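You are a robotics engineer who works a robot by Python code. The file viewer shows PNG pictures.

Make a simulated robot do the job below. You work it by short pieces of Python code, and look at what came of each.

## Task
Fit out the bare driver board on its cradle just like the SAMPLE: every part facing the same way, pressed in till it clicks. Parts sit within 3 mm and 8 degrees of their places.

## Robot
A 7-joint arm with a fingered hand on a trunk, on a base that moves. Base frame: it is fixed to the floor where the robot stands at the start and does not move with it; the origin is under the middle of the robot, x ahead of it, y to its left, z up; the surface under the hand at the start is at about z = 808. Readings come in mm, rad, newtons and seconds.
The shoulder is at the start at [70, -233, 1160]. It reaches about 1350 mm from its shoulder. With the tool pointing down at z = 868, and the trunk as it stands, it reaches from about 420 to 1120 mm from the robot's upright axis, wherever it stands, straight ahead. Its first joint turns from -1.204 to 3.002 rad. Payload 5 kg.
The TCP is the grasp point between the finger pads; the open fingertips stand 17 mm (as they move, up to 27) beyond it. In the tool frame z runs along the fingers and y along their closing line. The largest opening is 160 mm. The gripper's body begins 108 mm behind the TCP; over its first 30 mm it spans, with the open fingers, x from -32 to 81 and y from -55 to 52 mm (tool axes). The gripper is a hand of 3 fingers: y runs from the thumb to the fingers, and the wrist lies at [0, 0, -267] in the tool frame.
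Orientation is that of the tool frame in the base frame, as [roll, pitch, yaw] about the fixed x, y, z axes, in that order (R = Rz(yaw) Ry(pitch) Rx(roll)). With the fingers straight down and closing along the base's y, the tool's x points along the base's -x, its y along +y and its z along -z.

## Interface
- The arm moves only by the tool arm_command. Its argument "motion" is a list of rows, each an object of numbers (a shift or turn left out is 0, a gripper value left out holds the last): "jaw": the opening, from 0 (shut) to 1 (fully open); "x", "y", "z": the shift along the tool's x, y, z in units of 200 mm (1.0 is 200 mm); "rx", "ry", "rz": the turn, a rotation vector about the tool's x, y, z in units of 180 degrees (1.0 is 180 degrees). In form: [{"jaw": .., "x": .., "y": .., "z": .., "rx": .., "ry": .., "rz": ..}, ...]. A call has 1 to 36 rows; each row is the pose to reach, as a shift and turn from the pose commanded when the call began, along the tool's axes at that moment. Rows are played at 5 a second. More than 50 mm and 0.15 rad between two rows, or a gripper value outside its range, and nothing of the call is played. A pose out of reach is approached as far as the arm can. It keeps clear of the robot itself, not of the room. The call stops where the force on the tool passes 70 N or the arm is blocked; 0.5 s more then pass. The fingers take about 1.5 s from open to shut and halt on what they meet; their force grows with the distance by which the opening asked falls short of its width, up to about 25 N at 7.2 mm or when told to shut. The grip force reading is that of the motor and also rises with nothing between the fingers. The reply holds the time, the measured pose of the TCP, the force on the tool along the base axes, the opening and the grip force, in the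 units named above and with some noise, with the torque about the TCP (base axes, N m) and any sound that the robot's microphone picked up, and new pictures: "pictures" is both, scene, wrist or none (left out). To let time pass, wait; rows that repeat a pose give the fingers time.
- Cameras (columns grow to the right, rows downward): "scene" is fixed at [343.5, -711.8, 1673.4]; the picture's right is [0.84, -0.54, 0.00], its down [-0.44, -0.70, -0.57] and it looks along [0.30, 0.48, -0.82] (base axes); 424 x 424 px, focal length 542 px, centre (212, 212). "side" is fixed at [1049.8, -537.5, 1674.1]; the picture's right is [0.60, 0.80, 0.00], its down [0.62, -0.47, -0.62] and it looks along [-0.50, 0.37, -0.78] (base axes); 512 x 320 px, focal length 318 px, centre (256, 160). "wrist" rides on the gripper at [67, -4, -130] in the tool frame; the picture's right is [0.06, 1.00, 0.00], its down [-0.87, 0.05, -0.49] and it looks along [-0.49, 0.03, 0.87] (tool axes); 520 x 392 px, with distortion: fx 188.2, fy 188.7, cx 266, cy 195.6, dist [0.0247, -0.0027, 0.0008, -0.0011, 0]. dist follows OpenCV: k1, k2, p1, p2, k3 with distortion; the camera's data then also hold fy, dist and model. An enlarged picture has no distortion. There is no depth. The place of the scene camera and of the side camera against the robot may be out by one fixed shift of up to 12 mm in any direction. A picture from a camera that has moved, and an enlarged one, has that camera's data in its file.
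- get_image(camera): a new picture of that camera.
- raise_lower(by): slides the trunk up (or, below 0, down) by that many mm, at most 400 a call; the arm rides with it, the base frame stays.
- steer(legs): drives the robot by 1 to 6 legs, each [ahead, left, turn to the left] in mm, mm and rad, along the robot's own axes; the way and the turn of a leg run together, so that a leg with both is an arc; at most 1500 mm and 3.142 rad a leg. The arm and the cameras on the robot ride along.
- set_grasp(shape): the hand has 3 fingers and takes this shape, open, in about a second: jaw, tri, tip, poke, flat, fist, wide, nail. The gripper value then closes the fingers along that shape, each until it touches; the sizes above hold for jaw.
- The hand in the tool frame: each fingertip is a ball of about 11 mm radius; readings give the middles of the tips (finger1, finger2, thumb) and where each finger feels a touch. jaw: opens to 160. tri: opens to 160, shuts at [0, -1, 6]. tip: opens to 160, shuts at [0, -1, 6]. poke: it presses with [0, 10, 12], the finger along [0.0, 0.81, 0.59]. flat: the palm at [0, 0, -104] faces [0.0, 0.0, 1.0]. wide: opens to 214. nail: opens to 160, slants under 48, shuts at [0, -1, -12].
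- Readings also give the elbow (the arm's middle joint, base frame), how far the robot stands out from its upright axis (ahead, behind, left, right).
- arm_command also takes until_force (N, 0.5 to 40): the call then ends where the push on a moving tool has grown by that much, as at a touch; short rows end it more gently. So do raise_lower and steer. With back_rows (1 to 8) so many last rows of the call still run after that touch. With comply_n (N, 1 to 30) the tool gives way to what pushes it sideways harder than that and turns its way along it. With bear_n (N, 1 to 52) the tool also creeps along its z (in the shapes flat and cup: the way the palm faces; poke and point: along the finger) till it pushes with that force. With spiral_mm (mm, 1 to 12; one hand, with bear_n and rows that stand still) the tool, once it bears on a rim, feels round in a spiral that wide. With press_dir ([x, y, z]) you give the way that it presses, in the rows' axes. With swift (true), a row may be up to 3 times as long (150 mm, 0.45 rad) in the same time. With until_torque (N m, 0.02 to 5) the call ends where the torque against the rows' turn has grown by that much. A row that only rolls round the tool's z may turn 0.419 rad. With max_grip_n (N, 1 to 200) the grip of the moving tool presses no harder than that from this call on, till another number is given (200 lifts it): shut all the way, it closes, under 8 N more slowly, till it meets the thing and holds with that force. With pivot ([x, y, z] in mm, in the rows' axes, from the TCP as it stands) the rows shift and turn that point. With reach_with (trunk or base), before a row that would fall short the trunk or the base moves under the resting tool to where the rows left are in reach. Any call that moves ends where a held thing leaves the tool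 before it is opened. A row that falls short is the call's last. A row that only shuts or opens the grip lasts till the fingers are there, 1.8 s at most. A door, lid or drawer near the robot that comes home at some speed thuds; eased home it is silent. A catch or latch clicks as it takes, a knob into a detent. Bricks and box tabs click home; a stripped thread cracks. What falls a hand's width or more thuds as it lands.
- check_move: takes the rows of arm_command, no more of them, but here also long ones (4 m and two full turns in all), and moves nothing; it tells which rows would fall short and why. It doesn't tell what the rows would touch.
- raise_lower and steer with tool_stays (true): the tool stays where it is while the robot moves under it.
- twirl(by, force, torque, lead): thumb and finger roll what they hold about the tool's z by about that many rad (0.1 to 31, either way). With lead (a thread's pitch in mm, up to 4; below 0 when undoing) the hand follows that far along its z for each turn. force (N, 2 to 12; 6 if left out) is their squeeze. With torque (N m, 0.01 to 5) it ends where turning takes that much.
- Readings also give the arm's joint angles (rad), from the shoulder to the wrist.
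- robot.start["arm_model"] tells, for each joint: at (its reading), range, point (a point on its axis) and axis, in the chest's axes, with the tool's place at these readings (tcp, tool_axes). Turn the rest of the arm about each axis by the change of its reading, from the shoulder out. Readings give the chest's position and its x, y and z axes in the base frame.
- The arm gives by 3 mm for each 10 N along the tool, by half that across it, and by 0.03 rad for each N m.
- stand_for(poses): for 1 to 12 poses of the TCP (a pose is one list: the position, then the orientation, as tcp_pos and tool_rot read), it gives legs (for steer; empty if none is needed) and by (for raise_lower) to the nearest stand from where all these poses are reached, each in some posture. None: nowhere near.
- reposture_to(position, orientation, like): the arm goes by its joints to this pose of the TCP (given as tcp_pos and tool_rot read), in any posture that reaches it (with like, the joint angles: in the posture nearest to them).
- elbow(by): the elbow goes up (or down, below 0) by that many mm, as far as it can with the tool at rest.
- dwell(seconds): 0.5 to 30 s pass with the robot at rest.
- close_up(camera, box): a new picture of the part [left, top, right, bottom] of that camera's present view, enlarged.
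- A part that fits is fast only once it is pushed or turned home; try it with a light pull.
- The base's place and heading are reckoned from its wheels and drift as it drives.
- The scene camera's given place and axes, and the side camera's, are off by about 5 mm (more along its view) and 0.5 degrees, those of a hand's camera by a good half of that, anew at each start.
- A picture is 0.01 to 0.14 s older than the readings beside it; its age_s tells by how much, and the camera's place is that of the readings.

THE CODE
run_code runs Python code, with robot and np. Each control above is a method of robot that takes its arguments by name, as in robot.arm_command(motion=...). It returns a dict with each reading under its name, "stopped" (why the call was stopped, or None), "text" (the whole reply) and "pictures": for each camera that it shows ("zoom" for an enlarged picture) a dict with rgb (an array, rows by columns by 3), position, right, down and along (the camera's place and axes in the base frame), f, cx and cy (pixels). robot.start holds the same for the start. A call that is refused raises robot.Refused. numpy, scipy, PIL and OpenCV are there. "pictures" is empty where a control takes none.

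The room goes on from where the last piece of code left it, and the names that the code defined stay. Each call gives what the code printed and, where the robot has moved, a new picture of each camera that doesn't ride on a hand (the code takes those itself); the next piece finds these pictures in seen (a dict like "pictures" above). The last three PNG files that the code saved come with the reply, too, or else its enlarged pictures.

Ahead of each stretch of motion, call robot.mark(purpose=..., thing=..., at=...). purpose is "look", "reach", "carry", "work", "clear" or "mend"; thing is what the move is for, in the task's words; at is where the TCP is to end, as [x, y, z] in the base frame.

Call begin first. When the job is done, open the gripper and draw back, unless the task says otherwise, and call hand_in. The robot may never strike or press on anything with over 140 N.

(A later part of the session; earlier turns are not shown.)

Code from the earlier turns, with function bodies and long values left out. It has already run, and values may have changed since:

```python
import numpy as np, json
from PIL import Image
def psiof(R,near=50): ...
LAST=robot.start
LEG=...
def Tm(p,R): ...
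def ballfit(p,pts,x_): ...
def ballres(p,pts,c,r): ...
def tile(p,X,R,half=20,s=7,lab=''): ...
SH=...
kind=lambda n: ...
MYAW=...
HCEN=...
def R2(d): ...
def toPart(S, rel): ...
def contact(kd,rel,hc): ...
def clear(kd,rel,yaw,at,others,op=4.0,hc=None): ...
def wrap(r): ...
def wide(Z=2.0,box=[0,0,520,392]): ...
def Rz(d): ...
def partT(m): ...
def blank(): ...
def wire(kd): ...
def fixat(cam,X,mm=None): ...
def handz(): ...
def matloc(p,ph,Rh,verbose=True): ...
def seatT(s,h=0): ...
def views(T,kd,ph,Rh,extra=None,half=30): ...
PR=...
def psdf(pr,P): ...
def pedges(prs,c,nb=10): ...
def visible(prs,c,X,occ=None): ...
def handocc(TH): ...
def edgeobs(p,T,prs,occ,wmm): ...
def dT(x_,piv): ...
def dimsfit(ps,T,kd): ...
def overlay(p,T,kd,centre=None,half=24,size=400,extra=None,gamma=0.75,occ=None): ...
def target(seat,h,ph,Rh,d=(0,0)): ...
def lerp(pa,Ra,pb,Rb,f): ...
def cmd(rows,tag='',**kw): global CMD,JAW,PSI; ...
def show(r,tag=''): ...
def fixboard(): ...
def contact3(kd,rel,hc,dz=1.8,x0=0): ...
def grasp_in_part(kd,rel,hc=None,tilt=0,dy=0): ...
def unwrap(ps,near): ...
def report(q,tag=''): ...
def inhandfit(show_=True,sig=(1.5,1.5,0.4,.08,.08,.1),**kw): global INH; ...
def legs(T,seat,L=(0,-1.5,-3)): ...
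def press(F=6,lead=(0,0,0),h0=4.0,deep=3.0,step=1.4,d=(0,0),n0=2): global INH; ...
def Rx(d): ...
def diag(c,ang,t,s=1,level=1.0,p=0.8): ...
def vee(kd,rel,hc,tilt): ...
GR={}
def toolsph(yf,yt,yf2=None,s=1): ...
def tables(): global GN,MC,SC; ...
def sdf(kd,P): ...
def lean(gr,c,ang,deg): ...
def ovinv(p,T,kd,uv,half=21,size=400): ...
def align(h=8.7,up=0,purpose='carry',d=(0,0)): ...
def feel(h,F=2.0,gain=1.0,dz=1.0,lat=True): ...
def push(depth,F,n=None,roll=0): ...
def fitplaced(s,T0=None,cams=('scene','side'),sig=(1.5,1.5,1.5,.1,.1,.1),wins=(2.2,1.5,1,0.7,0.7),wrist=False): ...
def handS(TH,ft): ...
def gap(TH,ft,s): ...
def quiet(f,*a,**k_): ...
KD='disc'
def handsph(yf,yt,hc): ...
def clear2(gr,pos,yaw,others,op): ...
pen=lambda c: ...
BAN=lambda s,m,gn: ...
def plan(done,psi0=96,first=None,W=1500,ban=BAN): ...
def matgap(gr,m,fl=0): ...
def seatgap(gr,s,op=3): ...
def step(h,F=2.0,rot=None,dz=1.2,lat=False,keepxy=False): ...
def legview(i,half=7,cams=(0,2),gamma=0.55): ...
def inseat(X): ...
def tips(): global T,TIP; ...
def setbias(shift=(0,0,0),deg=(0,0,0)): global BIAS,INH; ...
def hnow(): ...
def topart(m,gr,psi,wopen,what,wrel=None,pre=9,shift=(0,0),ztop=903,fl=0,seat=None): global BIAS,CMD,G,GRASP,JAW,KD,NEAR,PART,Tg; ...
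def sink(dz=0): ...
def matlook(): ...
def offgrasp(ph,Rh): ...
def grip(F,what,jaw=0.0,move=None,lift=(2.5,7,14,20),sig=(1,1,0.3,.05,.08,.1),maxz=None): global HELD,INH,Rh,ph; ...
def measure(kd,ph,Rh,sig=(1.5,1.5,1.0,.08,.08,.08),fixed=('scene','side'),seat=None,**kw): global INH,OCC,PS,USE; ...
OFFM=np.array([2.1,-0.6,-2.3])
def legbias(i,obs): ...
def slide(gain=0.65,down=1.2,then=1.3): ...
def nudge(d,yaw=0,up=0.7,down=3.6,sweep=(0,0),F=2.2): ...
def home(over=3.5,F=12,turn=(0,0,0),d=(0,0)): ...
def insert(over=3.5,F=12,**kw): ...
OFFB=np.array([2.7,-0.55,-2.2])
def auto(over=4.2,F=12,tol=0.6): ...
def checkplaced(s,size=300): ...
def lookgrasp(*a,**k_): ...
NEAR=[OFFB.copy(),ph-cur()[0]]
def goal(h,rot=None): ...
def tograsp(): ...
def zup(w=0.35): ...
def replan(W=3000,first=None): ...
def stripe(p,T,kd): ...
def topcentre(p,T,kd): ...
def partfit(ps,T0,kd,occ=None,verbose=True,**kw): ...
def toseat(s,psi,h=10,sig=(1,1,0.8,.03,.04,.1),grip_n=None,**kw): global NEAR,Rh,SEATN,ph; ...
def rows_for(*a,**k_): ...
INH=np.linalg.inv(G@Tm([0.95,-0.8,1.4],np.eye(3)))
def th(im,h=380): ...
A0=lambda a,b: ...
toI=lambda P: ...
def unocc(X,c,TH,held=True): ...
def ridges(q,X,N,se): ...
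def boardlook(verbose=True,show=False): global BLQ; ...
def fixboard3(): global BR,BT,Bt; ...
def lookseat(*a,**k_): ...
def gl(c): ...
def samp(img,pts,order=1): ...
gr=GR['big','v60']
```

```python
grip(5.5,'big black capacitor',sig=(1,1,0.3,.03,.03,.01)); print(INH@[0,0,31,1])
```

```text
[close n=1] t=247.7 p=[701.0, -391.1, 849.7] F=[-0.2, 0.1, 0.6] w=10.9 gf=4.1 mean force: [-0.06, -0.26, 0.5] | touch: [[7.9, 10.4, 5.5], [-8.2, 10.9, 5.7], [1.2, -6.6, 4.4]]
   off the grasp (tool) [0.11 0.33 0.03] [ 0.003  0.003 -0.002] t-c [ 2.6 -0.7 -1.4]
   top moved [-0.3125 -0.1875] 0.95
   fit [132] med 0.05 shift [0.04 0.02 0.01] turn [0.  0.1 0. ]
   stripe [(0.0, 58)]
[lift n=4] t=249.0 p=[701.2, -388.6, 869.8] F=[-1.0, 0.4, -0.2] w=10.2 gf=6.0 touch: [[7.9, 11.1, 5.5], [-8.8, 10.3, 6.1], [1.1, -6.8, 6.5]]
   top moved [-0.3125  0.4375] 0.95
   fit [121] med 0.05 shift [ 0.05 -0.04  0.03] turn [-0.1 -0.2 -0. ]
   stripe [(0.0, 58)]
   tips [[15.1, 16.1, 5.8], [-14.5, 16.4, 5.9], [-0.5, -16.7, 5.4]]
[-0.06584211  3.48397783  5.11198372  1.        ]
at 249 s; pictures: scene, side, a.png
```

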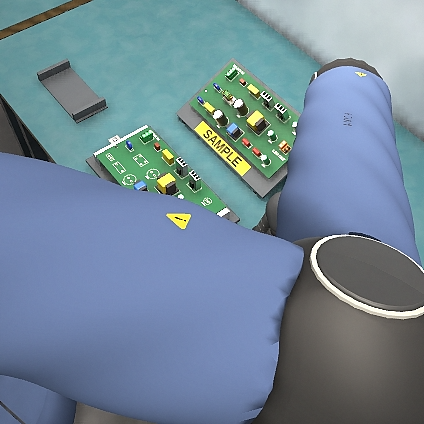

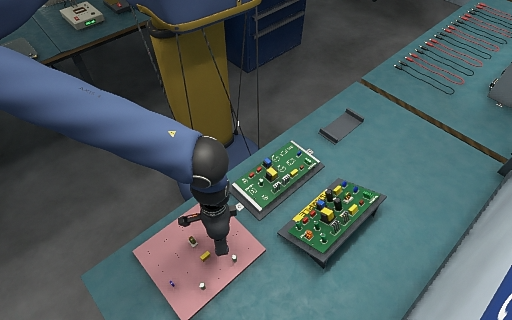

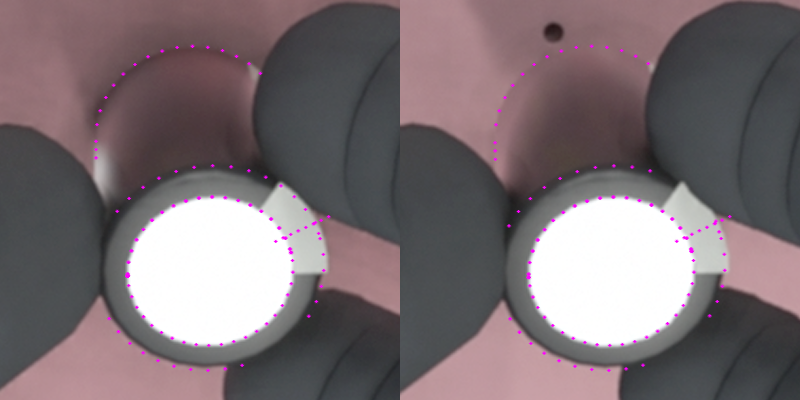

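```python
print(OFFB); toseat('big1',66,sig=(1,1,0.8,.03,.03,.01))
```

```text
[ 2.7        -0.55       -1.21879142]
[carry n=14] t=252.4 p=[604.7, -87.1, 879.1] F=[0.5, 0.5, 0.0] w=10.1 gf=5.9 touch: [[7.6, 10.6, 5.7], [-8.0, 9.7, 6.4], [0.9, -7.2, 5.5]]
   board ([436, 454], array([ 0.73, -0.03,  0.09]), 0.05)
   top moved [-0.1875  0.1875] 0.96
   fit [128, 23, 83] med 0.07 shift [ 0.05 -0.12  0.15] turn [-0.1 -0.2  0. ]
   stripe [(0.0, 58), (-37.0, 66), (1.0, 58)]
   base [ 0.36  1.06 12.04] deg [-0.  -0.3 -0. ] | tips off [[0.4, 1.1], [0.4, 1.1]] | balls [30.9 30.7 29.5] | t-c [2.9 0.5 0.7]
at 252 s; pictures: scene, side, a.png
```

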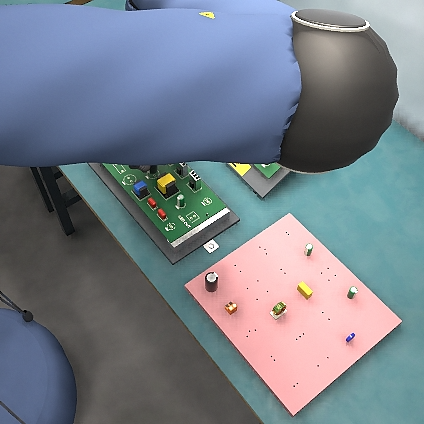

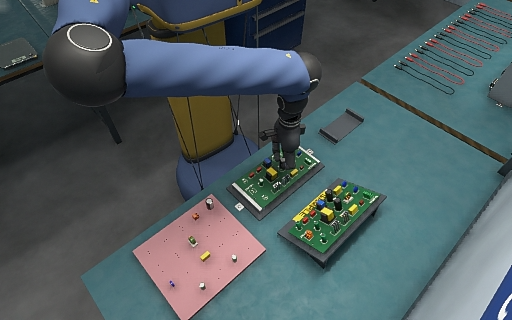

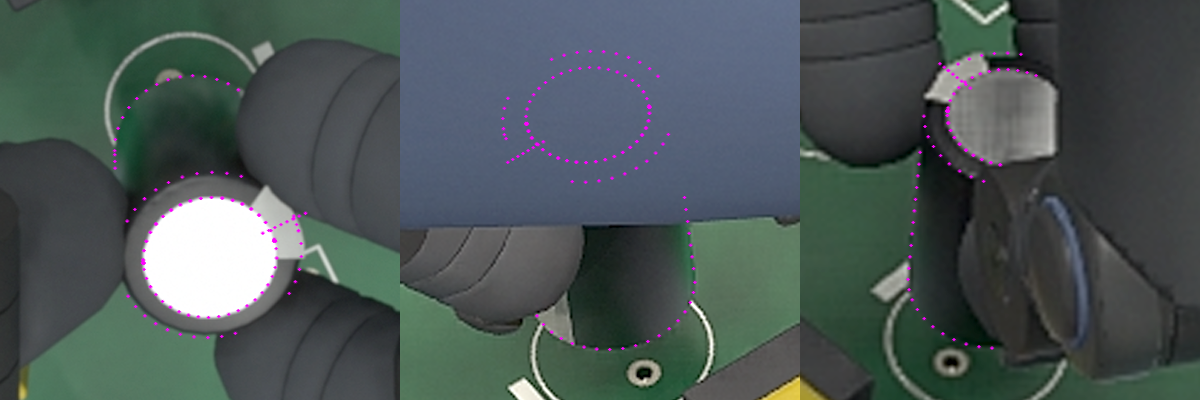

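```python
OFFB[2]=OFFM[2]=-0.1; ok=auto(over=3.2,F=12)
```

```text
[step n=4] t=253.5 p=[604.1, -88.2, 876.7] F=[0.3, 0.3, 0.2] w=10.1 gf=5.6 touch: [[7.9, 10.9, 6.0], [-8.0, 9.8, 5.7], [0.9, -7.4, 5.8]]
   top moved [-0.0625 -0.0625] 0.97
   fit [126, 22, 84] med 0.09 shift [ 0.06  0.02 -0.05] turn [-0.1  0.1 -0. ]
   stripe [(0.0, 58), (-48.0, 44), (1.0, 58)]
   base [0.47 1.   8.54] deg [-0.1 -0.2 -0. ] | tips off [[0.5, 1.0], [0.5, 1.0]] | balls [30.9 30.8 29.6] | t-c [3.2 0.9 0.8]
[step n=4] t=254.6 p=[603.7, -88.4, 870.3] F=[0.0, -0.5, -0.1] w=10.1 gf=5.6 touch: [[7.8, 10.8, 6.1], [-7.3, 9.9, 5.8], [1.1, -6.4, 5.9]]
   top moved [-0.0625  0.0625] 0.97
   fit [127, 22, 84] med 0.07 shift [ 0.04 -0.06  0.05] turn [-0.1  0.3 -0. ]
   stripe [(0.0, 58), (-40.5, 59), (1.5, 59)]
   base [0.52 0.53 3.36] deg [-0.2  0.1 -0. ] | tips off [[0.5, 0.5], [0.5, 0.5]] | balls [30.7 30.7 29.6] | t-c [ 3.6  0.6 -0.8]
[press n=5] t=256.0 p=[605.3, -88.0, 866.2] F=[-0.5, -0.7, 6.4] w=10.6 gf=5.6 touch: [[7.5, 10.5, 6.2], [-8.1, 9.9, 6.2], [1.4, -7.9, 4.9]] | heard: snap
   SNAPPED
at 256 s; pictures: scene, side, a.png, z.png
```

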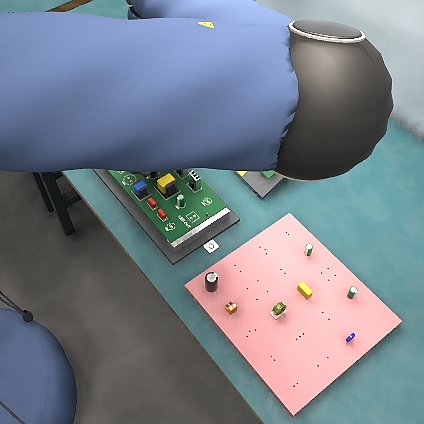

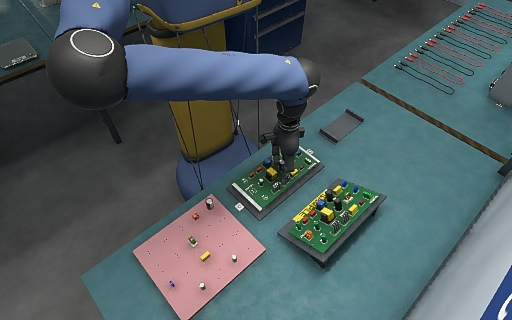

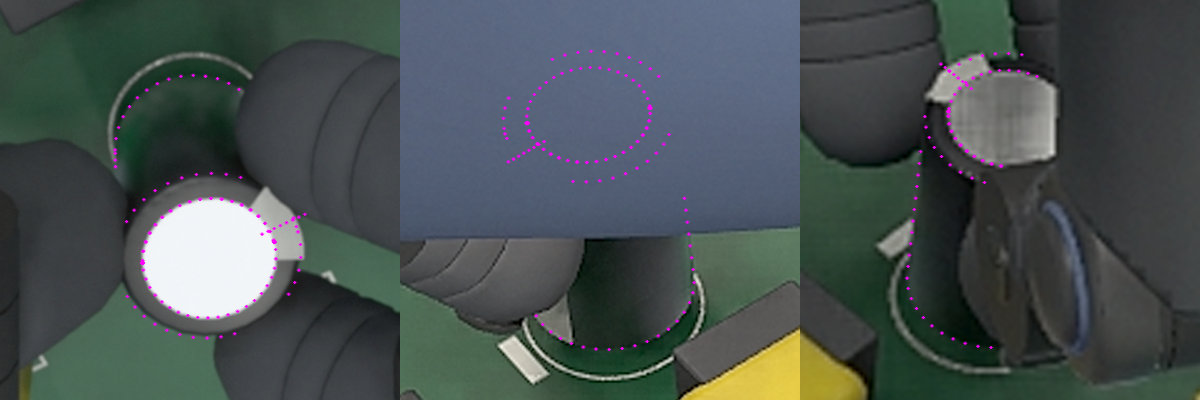

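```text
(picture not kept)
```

```python
gr=GR['toroid','v90']; print(gr['w'],gr['G'][:3,3],SH['toroid'],PR['toroid'],LEG['toroid'],MYAW['toroid'],matgap(gr,'toroid',180),seatgap(gr,'toroid'))
ims=[overlay(fixat(c,partT('toroid')[:3,3]+[0,0,12]),partT('toroid'),'toroid',half=24,size=400) for c in('scene','side')]
Image.fromarray(np.hstack(ims)).save('a.png')
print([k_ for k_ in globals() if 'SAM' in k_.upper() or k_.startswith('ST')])
```

```text
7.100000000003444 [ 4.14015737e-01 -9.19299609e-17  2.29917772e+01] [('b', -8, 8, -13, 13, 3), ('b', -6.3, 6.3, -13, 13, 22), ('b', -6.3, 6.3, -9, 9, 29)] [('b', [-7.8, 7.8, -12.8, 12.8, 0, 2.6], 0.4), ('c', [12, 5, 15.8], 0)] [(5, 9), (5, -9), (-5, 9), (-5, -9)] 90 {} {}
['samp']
at 256 s; pictures: a.png
```

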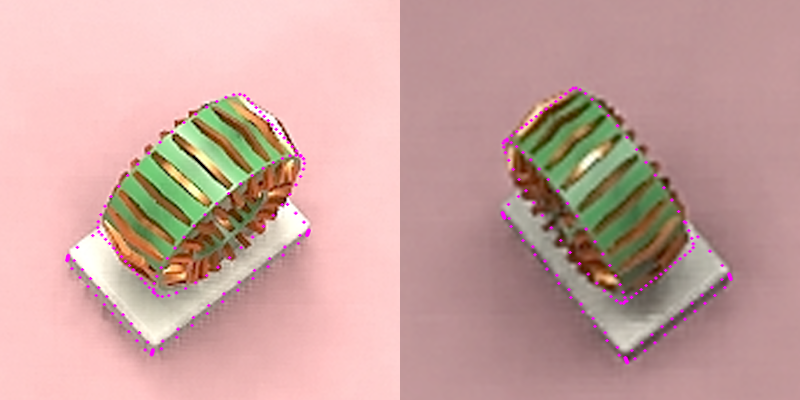

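```python
OFFM[2]=-1.2
topart('toroid',gr,6,gr['w']+12,'toroid choke on the mat',wrel=19.5,fl=180,seat='toroid',pre=11)
```

```text
gaps mat {} seat {} w 7.1
[let go n=2] t=257.1 p=[603.8, -87.8, 866.4] F=[0.9, 0.1, 0.1] w=18.6 gf=0.0 
[to toroid n=15] t=260.6 p=[643.5, -447.9, 847.0] F=[-0.6, -0.3, -0.2] w=18.4 gf=0.0 
   off the grasp (tool) [  1.13   2.29 -11.12] [-0.     0.003 -0.001] t-c [ 0.8  1.  -1. ]
at 261 s; pictures: scene, side, a.png
```

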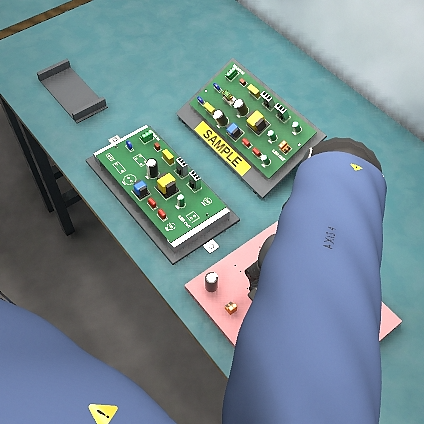

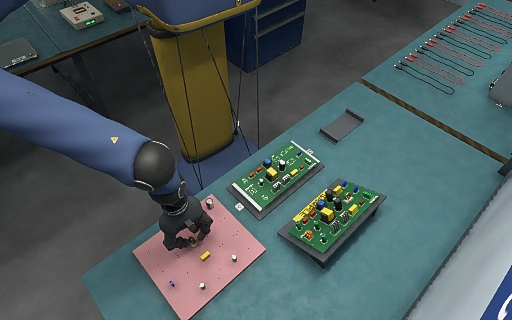

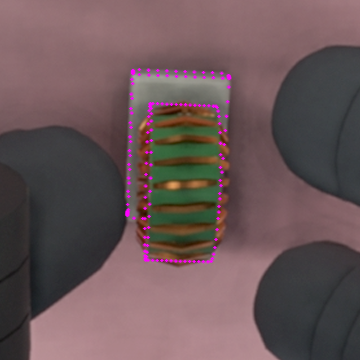

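```python
NEAR.append(NEAR[-1].copy()); sink(); checkplaced('big1')
```

```text
[sink n=3] t=261.6 p=[645.6, -449.5, 835.4] F=[0.0, 0.0, 1.2] w=18.4 gf=0.1 
   off the grasp (tool) [-1.38  0.81  0.05] [-0.001  0.002 -0.002] t-c [ 2.4  1.6 -0.6]
   placed big1: off [ 0.1 -0.5 -0.2] deg [-1.  -0.1  0. ] | board ([629, 640], array([ 0.77, -0.01,  0.07]), 0.06)
at 262 s; pictures: scene, side, a.png
```

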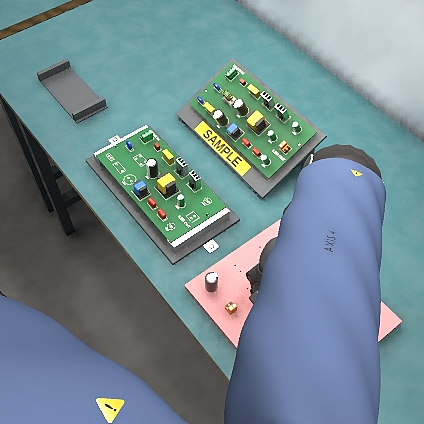

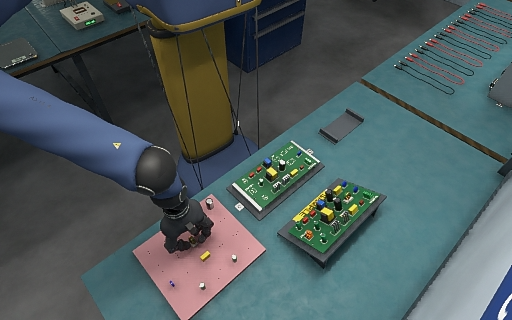

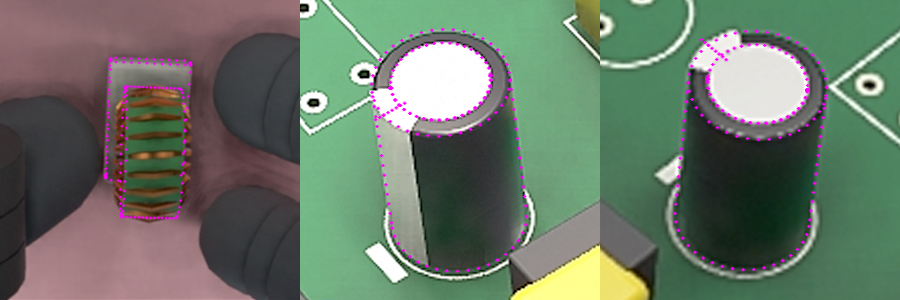

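```python
grip(8,'toroid choke',move=(1.1,-0.6,0),sig=(1,1,0.3,.03,.04,.06))
```

```text
[close* n=2] t=262.9 p=[643.9, -450.5, 836.5] F=[0.3, 0.0, -1.2] w=8.5 gf=8.0 touch: [[13.8, 5.6, 5.2], [-12.5, 6.6, 4.9], [-0.4, -5.7, 5.5]]
   off the grasp (tool) [ 0.27 -0.53  0.95] [-0.001  0.002 -0.002] t-c [ 1.9  0.8 -1.5]
   fit [102] med 0.16 shift [ 0.69 -0.3  -0.  ] turn [-0.8 -0.7  1.6]
[lift n=4] t=264.1 p=[643.9, -449.6, 854.7] F=[-0.6, -0.5, 0.7] w=8.5 gf=8.0 touch: [[13.5, 5.8, 4.9], [-12.5, 7.5, 4.7], [0.0, -5.7, 5.1]]
   fit [108] med 0.12 shift [ 0.04 -0.08  0.02] turn [-0.3  1.6  0.7]
   tips [[15.1, 13.8, 5.8], [-14.9, 15.5, 6.5], [0.2, -15.4, 5.3]]
at 264 s; pictures: scene, side, a.png
```

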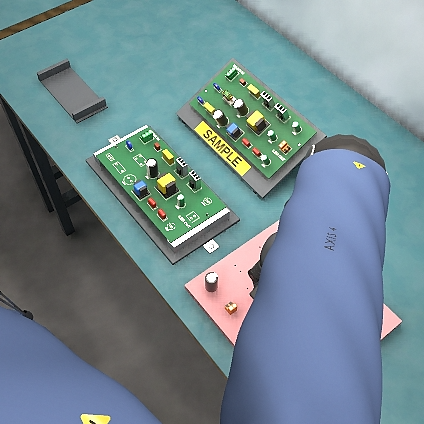

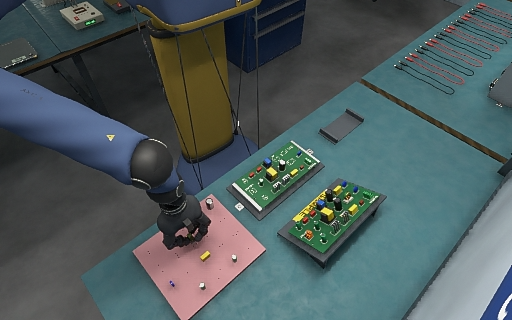

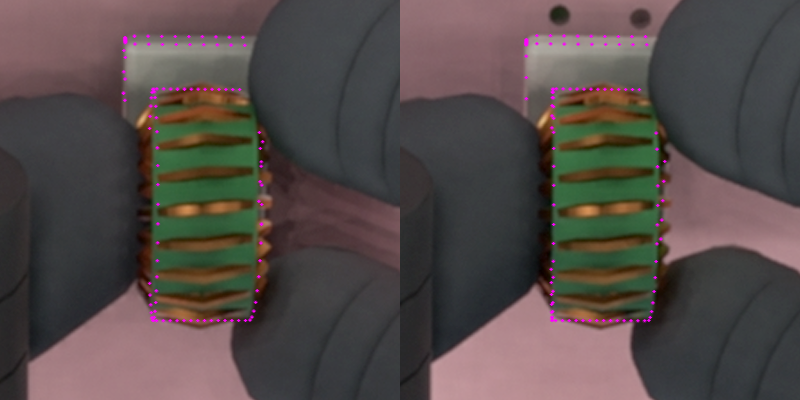

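```python
toseat('toroid',96,sig=(1,1,0.6,.025,.025,.05))
```

```text
[carry n=17] t=268.0 p=[597.4, -41.1, 864.0] F=[-0.2, 0.8, 0.3] w=8.5 gf=7.6 touch: [[14.1, 6.4, 4.8], [-12.1, 5.5, 4.2], [0.5, -6.1, 4.8]]
   board ([535, 511], array([ 0.77, -0.01,  0.07]), 0.05)
   fit [105, 85, 113] med 0.15 shift [0.08 0.33 0.13] turn [-1.   0.  -0.2]
   base [ 1.55  2.39 10.43] deg [-0.7 -0.  -0.3] | tips off [[1.6, 2.3], [1.5, 2.3], [1.6, 2.3], [1.5, 2.3]] | balls [16.  16.8 16. ] | t-c [ 3.9  1.8 -0.2]
at 268 s; pictures: scene, side, a.png
```

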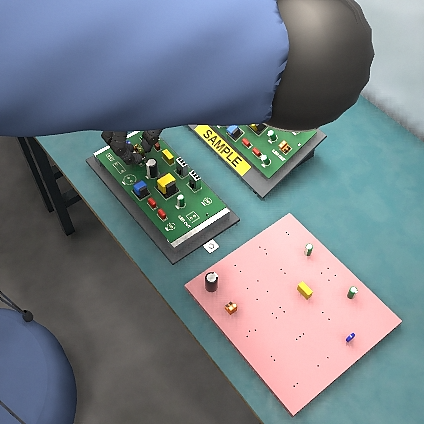

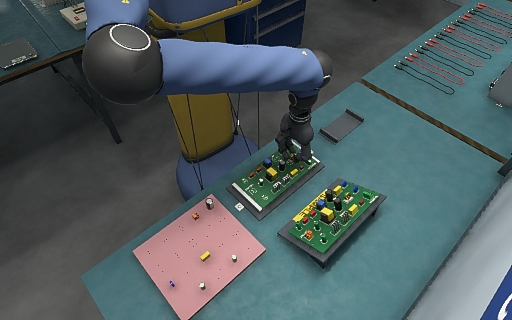

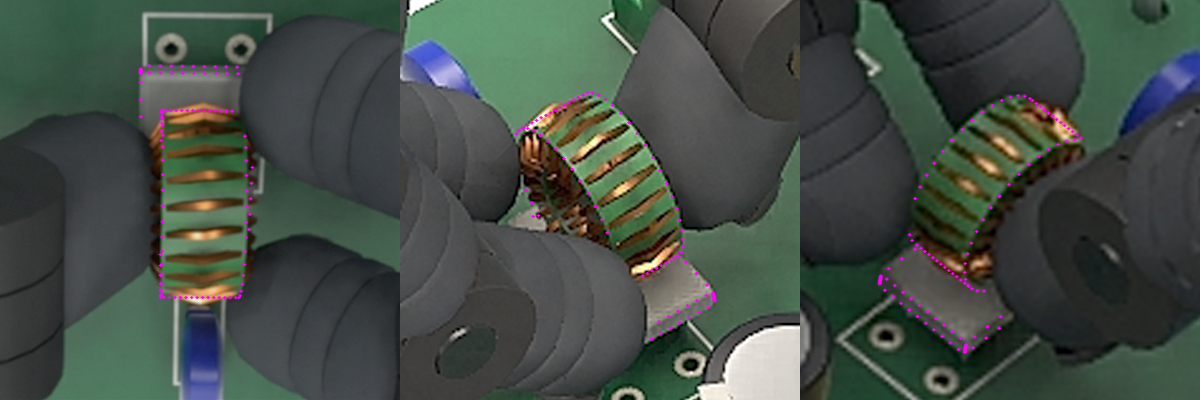

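```python
OFFB[:2]=[3.5,1.1]; OFFM[:2]=[2.1,0.8]; NEAR[0]=OFFB.copy(); step(7.8); print(LAST['robot x, y, heading'])
```

```text
[step n=3] t=268.9 p=[594.7, -43.4, 862.1] F=[0.1, -0.1, 0.4] w=8.5 gf=7.6 touch: [[14.2, 5.7, 5.0], [-11.8, 6.1, 4.7], [0.3, -6.1, 4.4]]
   fit [106, 86, 111] med 0.17 shift [0.04 0.07 0.33] turn [-0.9  0.1 -0.1]
   base [-0.49 -0.45  8.79] deg [-1.5  0.  -0.4] | tips off [[-0.4, -0.7], [-0.6, -0.7], [-0.4, -0.6], [-0.6, -0.6]] | balls [15.4 16.6 15.7] | t-c [3.1 0.9 0.3]
[0.8, 0.3, -0.003]
at 269 s; pictures: scene, side, a.png
```

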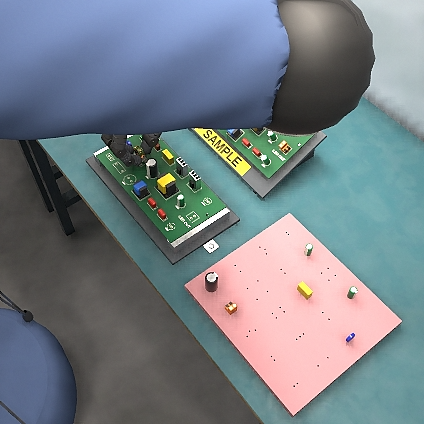

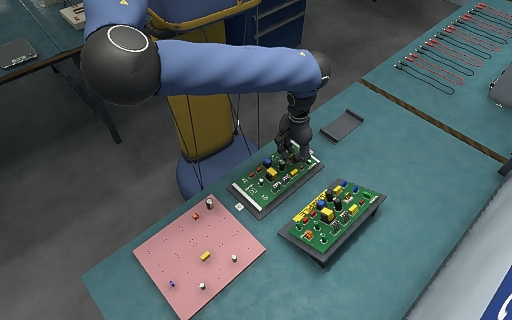

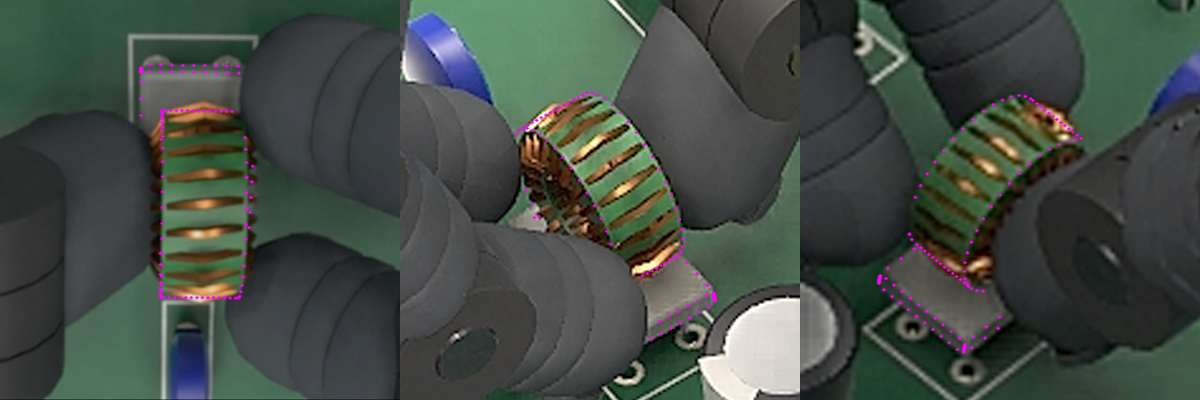

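```python
inv=legview(1,cams=(0,1,2)); i1=np.array(Image.open('b.png')); inv=legview(3,cams=(0,1,2)); i2=np.array(Image.open('b.png')); Image.fromarray(np.vstack([i1,i2])).save('b.png')
```

```text
at 269 s; pictures: b.png
```

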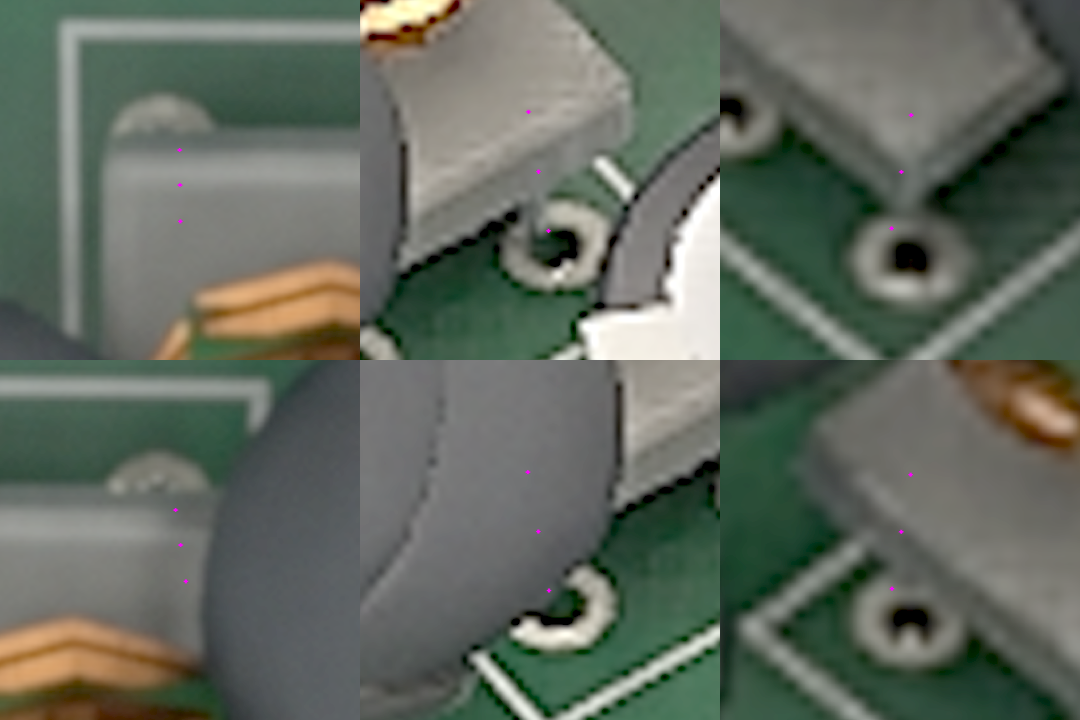

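```python
L_=HCEN[KD]+6.5; setbias(deg=np.degrees([0.4/L_,0.1/L_,0])); ok=insert(3.6,12,lat=True)
```

```text
base [-0.56 -0.16  8.79] deg [-0.5  0.3 -0.4] | tips off [[-0.5, -0.3], [-0.7, -0.3], [-0.5, -0.2], [-0.7, -0.2]] | balls [15.6 16.3 15.8] | t-c [3.1 0.9 0.3]
[step n=5] t=270.3 p=[595.4, -44.7, 861.3] F=[0.3, 0.7, 1.2] w=8.6 gf=7.6 touch: [[12.4, 6.1, 5.1], [-12.4, 7.1, 5.3], [0.7, -5.6, 4.9]] | stopped in row 4: the force on the tool changed by as much as was asked; th
   fit [105, 86, 113] med 0.15 shift [-0.11  0.07  0.1 ] turn [-0.1  0.   0.1]
   base [-0.71 -1.19  6.96] deg [-0.6  0.3 -0.3] | tips off [[-0.7, -1.3], [-0.8, -1.3], [-0.7, -1.2], [-0.8, -1.2]] | balls [15.5 16.5 16.7] | t-c [ 3.  -0.2 -2.9]
   BLOCKED?
at 270 s; pictures: scene, side, a.png
```

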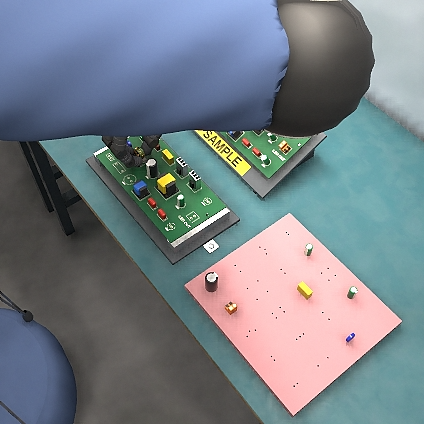

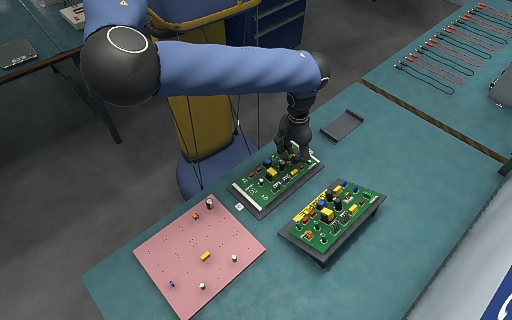

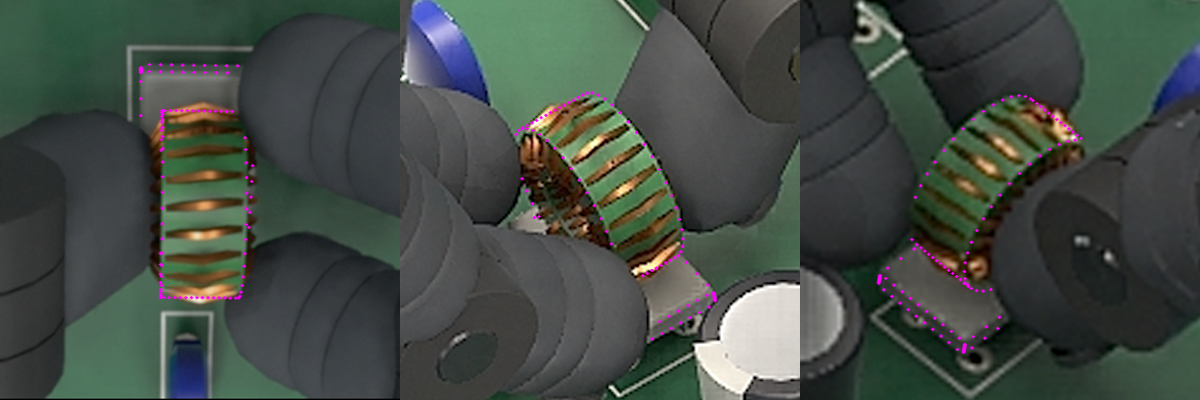

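```python
print(LAST['stopped']); OFFB[:]=[3.0,0.2,-2.6]; OFFM[:]=[2.1,0.0,-2.6]; NEAR=[OFFB.copy()]
r=nudge((0.75,1.2),up=0.8,down=3.6)
```

```text
stopped in row 4: the force on the tool changed by as much as was asked; the commanded pose now lies on the row's line, as far along as the tool got
[nudge n=5] t=271.6 p=[597.6, -42.5, 857.7] F=[-0.2, 0.3, 0.0] w=8.6 gf=8.4 touch: [[13.5, 5.5, 4.0], [-12.2, 7.0, 4.3], [-0.3, -6.0, 5.1]]
   fit [104, 86, 112] med 0.16 shift [ 0.06 -0.06 -0.14] turn [-0.9  0.3 -0. ]
   base [ 0.7  -0.51  4.57] deg [-1.5  0.6 -0.4] | tips off [[0.7, -0.7], [0.6, -0.7], [0.7, -0.7], [0.6, -0.7]] | balls [15.3 16.8 17. ] | t-c [ 3.7 -0.4 -2.4]
at 272 s; pictures: scene, side, a.png
```

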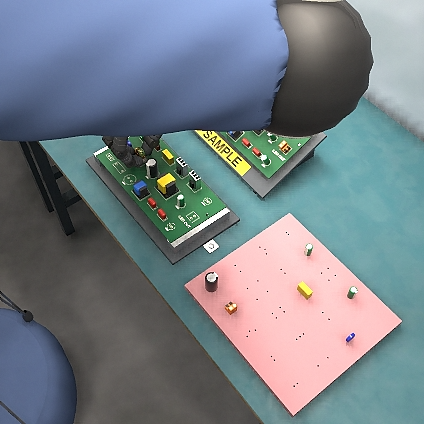

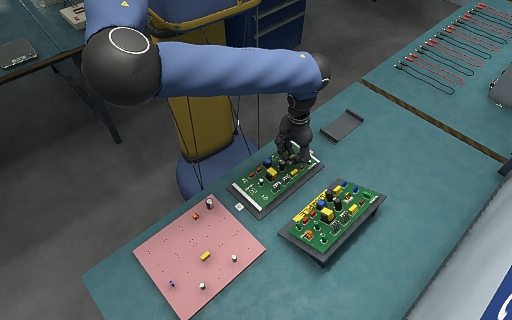

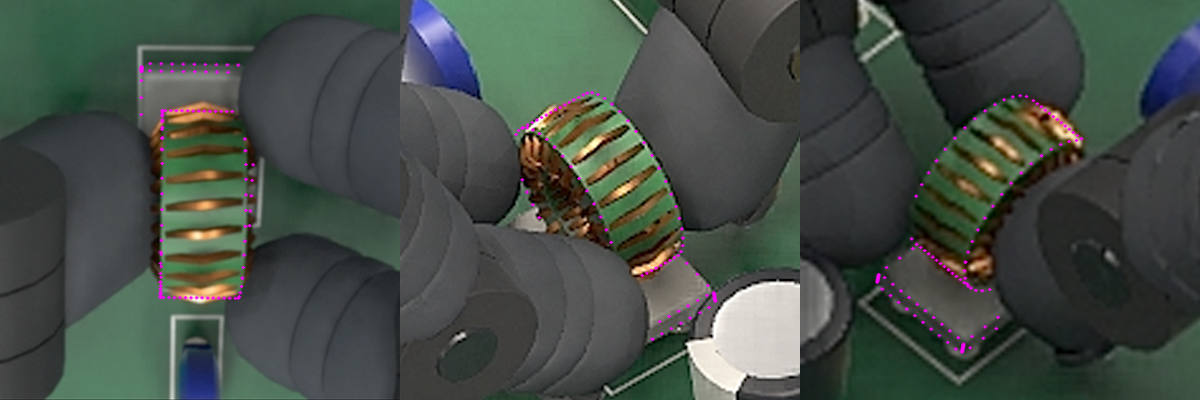

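```python
ok=home(3.8,12,d=(-0.3,0.2))
```

```text
[press n=6] t=273.1 p=[595.5, -41.9, 852.4] F=[-0.3, 0.6, 8.7] w=9.0 gf=8.3 touch: [[12.2, 5.4, 4.4], [-12.4, 7.0, 3.8], [0.3, -5.5, 5.5]] | heard: snap
   SNAPPED
at 273 s; pictures: scene, side, z.png
```

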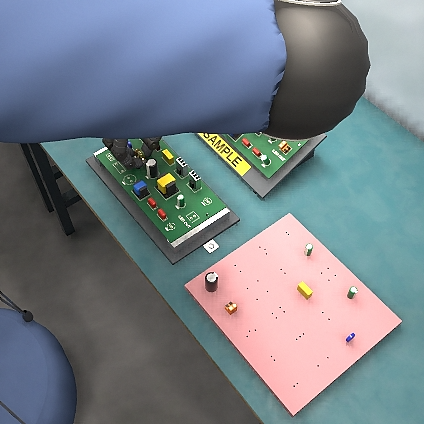

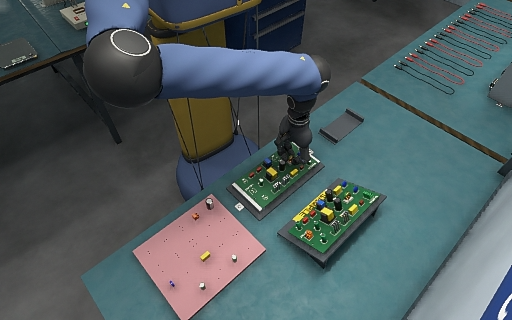

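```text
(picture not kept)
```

```python
gr=GR['big','v-45']; print(gr['w'],gr['G'][:3,3],MYAW['bigA'], seatgap(GRASP,'toroid',op=5) )
topart('bigA',gr,141,gr['w']+10,'second big capacitor on the mat',wrel=18,seat='big2')
```

```text
12.750000000003123 [-2.45231605 -2.45231605 35.99283682] 180 {'fuse': 6.7, 'toroid': -2.0}
gaps mat {} seat {'trafoB': 4.5, 'big1': 6.2} w 12.8
[let go n=2] t=274.4 p=[595.4, -42.5, 851.2] F=[-1.0, -0.1, -0.3] w=16.1 gf=0.0 
[to bigA n=13] t=277.5 p=[574.1, -345.2, 858.7] F=[0.4, 0.4, 0.6] w=22.5 gf=0.1 
   off the grasp (tool) [ 0.8   0.34 -7.91] [ 0.004 -0.001  0.001] t-c [ 2.8 -0.5 -3.6]
at 277 s; pictures: scene, side, a.png
```

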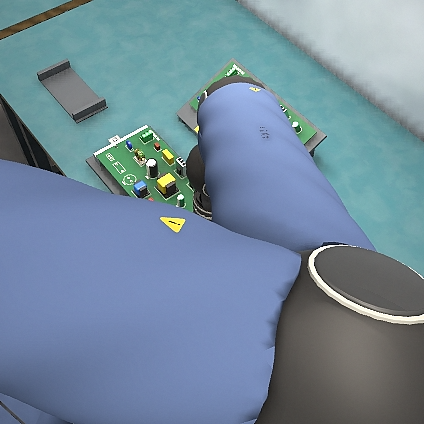

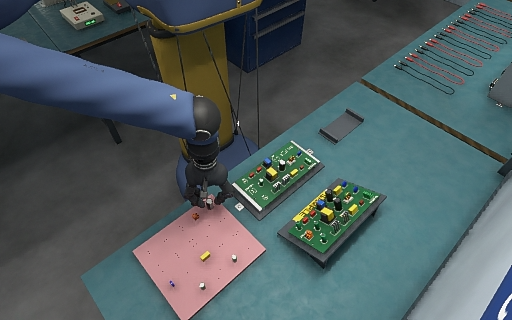

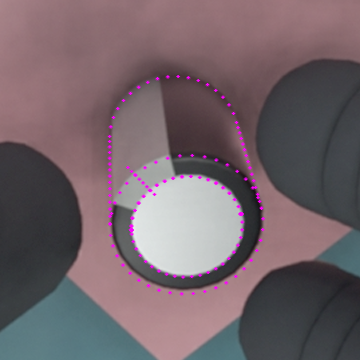

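```python
OFFM[2]=-3.4; sink(dz=1.0); checkplaced('toroid')
```

```text
[sink n=3] t=278.4 p=[574.3, -346.4, 851.3] F=[0.5, -0.3, -0.3] w=22.5 gf=0.1 
   off the grasp (tool) [ 0.17 -0.2  -1.33] [ 0.003 -0.001  0.   ] t-c [ 2.8 -0.2 -3.1]
   placed toroid: off [0.  0.2 0.1] deg [-0.1  0.1 -0.5] | board ([430, 611], array([ 0.77, -0.01,  0.07]), 0.06)
at 278 s; pictures: scene, side, a.png
```

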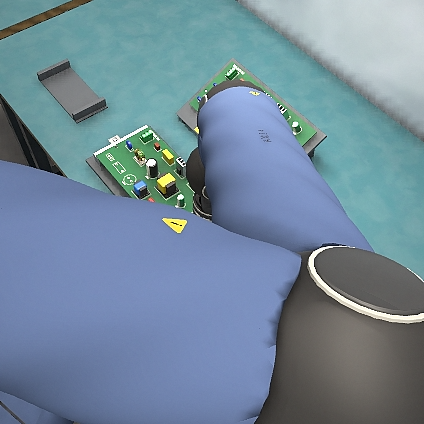

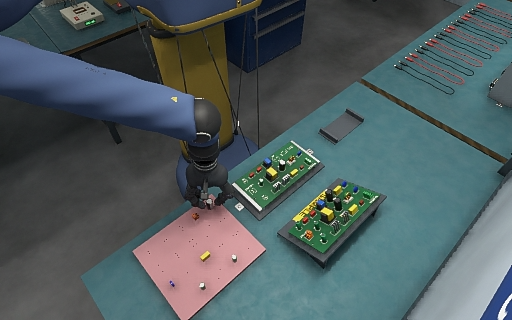

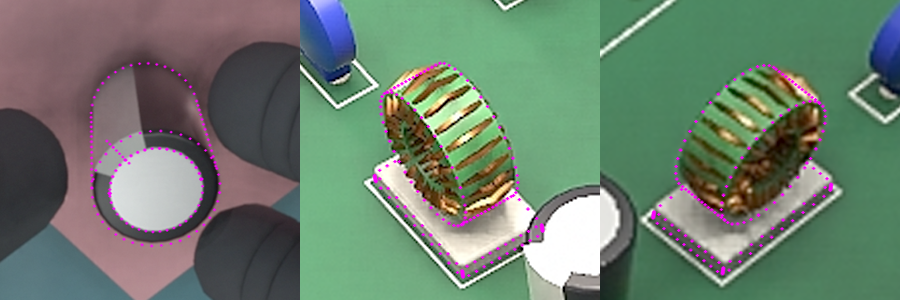

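```python
grip(5.5,'second big capacitor',sig=(1,1,0.3,.03,.03,.01)); print(INH@[0,0,31,1])
g2=dict(GRASP); g2['G']=np.linalg.inv(INH); print(seatgap(g2,'big2',op=0),seatgap(g2,'big2'))
```

```text
[close n=1] t=279.7 p=[574.9, -346.6, 850.5] F=[0.0, 0.1, -0.2] w=11.8 gf=5.3 mean force: [0.07, 0.1, 0.18] | touch: [[7.5, 11.3, 7.0], [-7.5, 11.4, 5.8], [-0.1, -7.0, 5.0]]
   off the grasp (tool) [ 0.47 -0.52 -0.67] [ 0.001 -0.001 -0.   ] t-c [ 3.2 -0.2 -3.8]
   top moved [-0.8125 -0.4375] 0.95
   fit [137] med 0.09 shift [ 0.06  0.15 -0.  ] turn [ 0.3  0.2 -0. ]
   stripe [(0.0, 58)]
[lift n=4] t=280.9 p=[575.4, -345.4, 869.8] F=[0.2, -0.4, -0.2] w=11.9 gf=5.3 touch: [[8.3, 10.2, 5.8], [-7.9, 9.6, 5.7], [0.1, -7.3, 4.8]]
   top moved [-0.1875 -0.3125] 0.94
   fit [130] med 0.1 shift [0.04 0.18 0.01] turn [-0.3  0.1  0. ]
   stripe [(-0.5, 59)]
   tips [[14.9, 16.1, 6.6], [-14.9, 14.6, 6.3], [-0.3, -18.0, 4.6]]
[-0.13360941  2.82286744  5.76811487  1.        ]
{'trafoB': 5.1, 'big1': 6.7} {'trafoB': 4.7, 'big1': 6.6}
at 281 s; pictures: scene, side, a.png
```

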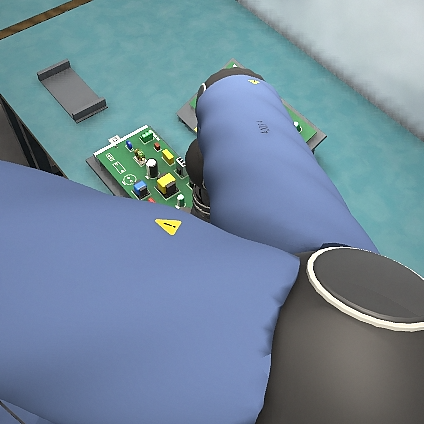

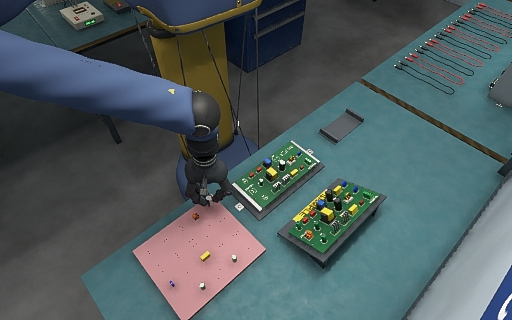

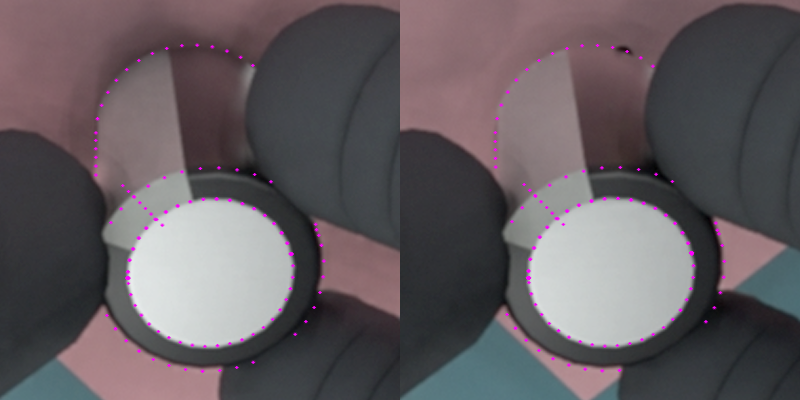

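```python
OFFB[2]=OFFM[2]=-2.8; toseat('big2',-39,sig=(1,1,0.8,.03,.03,.01))
```

```text
[carry n=29] t=287.1 p=[553.8, -77.3, 878.3] F=[0.0, 0.8, -0.7] w=11.9 gf=5.3 touch: [[7.7, 9.9, 5.8], [-8.3, 9.7, 5.9], [0.5, -8.2, 5.1]]
   board ([342, 513], array([ 0.75, -0.01,  0.08]), 0.05)
   top moved [ 0.0625 -0.0625] 0.96
   fit [131, 139] med 0.08 shift [-0.01  0.04 -0.07] turn [-0.2  0.  -0. ]
   stripe [(1.0, 60), (-0.5, 57)]
   base [-0.01 -0.41  9.17] deg [-0.1  0.2  1. ] | tips off [[-0.1, -0.4], [0.1, -0.4]] | balls [30.9 31.2 31.1] | t-c [ 3.1 -0.1 -3.6]
at 287 s; pictures: scene, side, a.png
```

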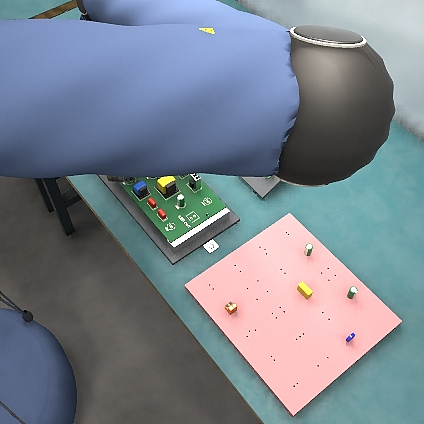

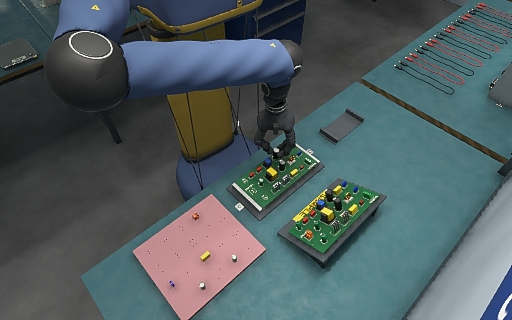

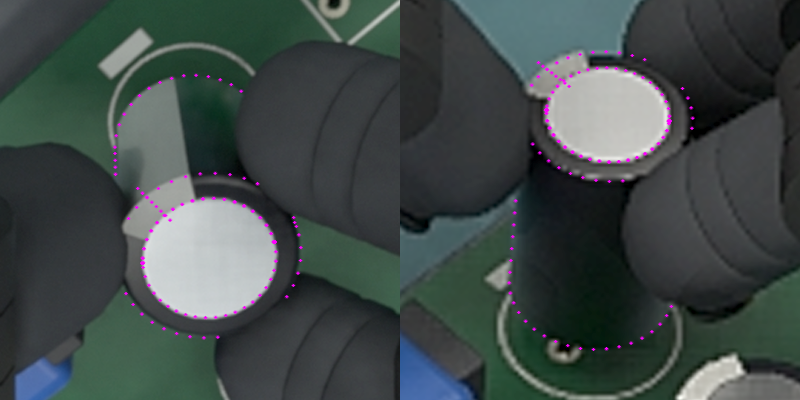

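```python
ok=insert(3.0,12)
```

```text
[step n=5] t=288.5 p=[554.0, -77.5, 873.0] F=[0.6, -0.6, 0.4] w=11.9 gf=5.0 touch: [[7.6, 10.3, 6.1], [-7.9, 9.5, 6.3], [0.6, -7.9, 5.4]]
   top moved [ 0.0625 -0.0625] 0.96
   fit [133, 135] med 0.08 shift [-0.08  0.09  0.07] turn [-0.2  0.1  0. ]
   stripe [(-0.5, 59), (-1.0, 58)]
   base [-0.21  0.2   4.97] deg [-0.3  0.2  0.5] | tips off [[-0.3, 0.2], [-0.2, 0.2]] | balls [30.9 31.2 31. ] | t-c [ 2.8  0.3 -2.8]
[press n=6] t=290.0 p=[552.6, -77.4, 867.5] F=[-0.3, -3.6, 8.6] w=11.7 gf=5.5 touch: [[7.7, 10.2, 5.4], [-8.1, 9.6, 5.2], [0.7, -8.3, 4.6]] | heard: snap
   SNAPPED
at 290 s; pictures: scene, side, a.png, z.png
```

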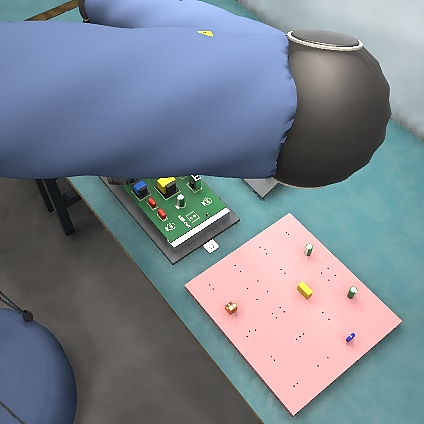

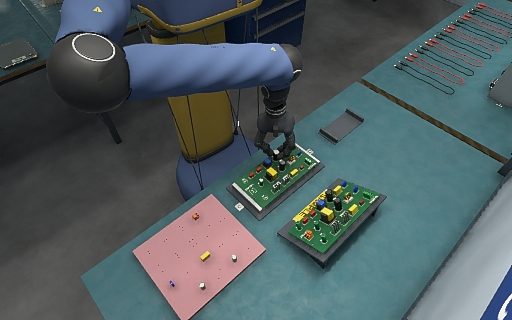

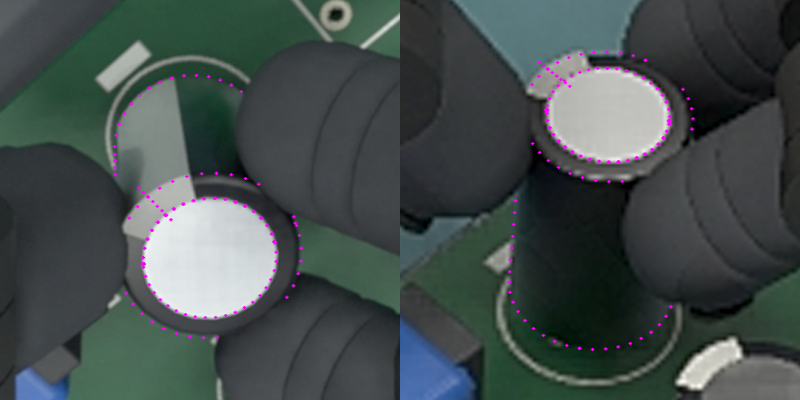

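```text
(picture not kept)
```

```python
for key in [k_ for k_ in GR if k_[0]=='yel']:
    gr=GR[key]; ps=psiof((seatT('yel2')@gr['G'])[:3,:3],60)
    print(key,round(gr['w'],1),'place',round(ps),seatgap(gr,'yel2',op=0),seatgap(gr,'yel2'),[(fl,round(psiof((partT('yelB')@Tm([0,0,0],Rz(fl))@gr['G'])[:3,:3],60))) for fl in (0,180)],gr['G'][:3,3].round(1))
```

```text
('yel', 'v90') 8.1 place 96 {'toroid': 1.4, 'big2': 6.1} {'toroid': -0.3, 'big2': 6.1} [(0, 96), (180, -84)] [ 0.3 -0.  22. ]
('yel', 'v-90') 8.1 place -84 {'toroid': -2.7, 'big2': 6.1} {'toroid': -3.9, 'big2': 6.1} [(0, -84), (180, 96)] [-0.3 -0.  22. ]
('yel', 'd0_1') 4.7 place -113 {'toroid': -1.7, 'big2': -12.1} {'toroid': -3.4, 'big2': -12.1} [(0, -113), (180, 67)] [-4.  -6.8 21.1]
('yel', 'd180_1') 4.7 place 67 {'toroid': -0.4} {'toroid': -2.5} [(0, 67), (180, -113)] [ 4.   6.8 21.1]
('yel', 'd90_1') 21.1 place -13 {'disc1': 3.2, 'toroid': 2.4, 'big2': -16.4} {'disc1': 1.7, 'toroid': 2.4, 'big2': -17.5} [(0, -13), (180, 167)] [ 7.3 -2.7 21.1]
('yel', 'd270_1') 21.1 place 167 {'big2': -15.5} {'big2': -16.3} [(0, 167), (180, -13)] [-7.3  2.7 21.1]
('yel', 'd0_-1') 4.7 place -55 {'toroid': 4.1} {'toroid': 3.3} [(0, -55), (180, 125)] [-4.   6.8 21.1]
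('yel', 'd180_-1') 4.7 place 125 {'toroid': 3.6, 'big2': -12.1} {'toroid': 2.0, 'big2': -12.1} [(0, 125), (180, -55)] [ 4.  -6.8 21.1]
('yel', 'd90_-1') 21.1 place 25 {'big2': -16.4} {'big2': -17.5} [(0, 25), (180, 205)] [-7.3 -2.7 21.1]
('yel', 'd270_-1') 21.1 place 205 {'big1': 3.0, 'toroid': -3.4, 'big2': -15.5} {'big1': 0.0, 'toroid': -3.5, 'big2': -16.3} [(0, 205), (180, 25)] [ 7.3  2.7 21.1]
at 290 s; pictures: none, as the robot has not moved
```

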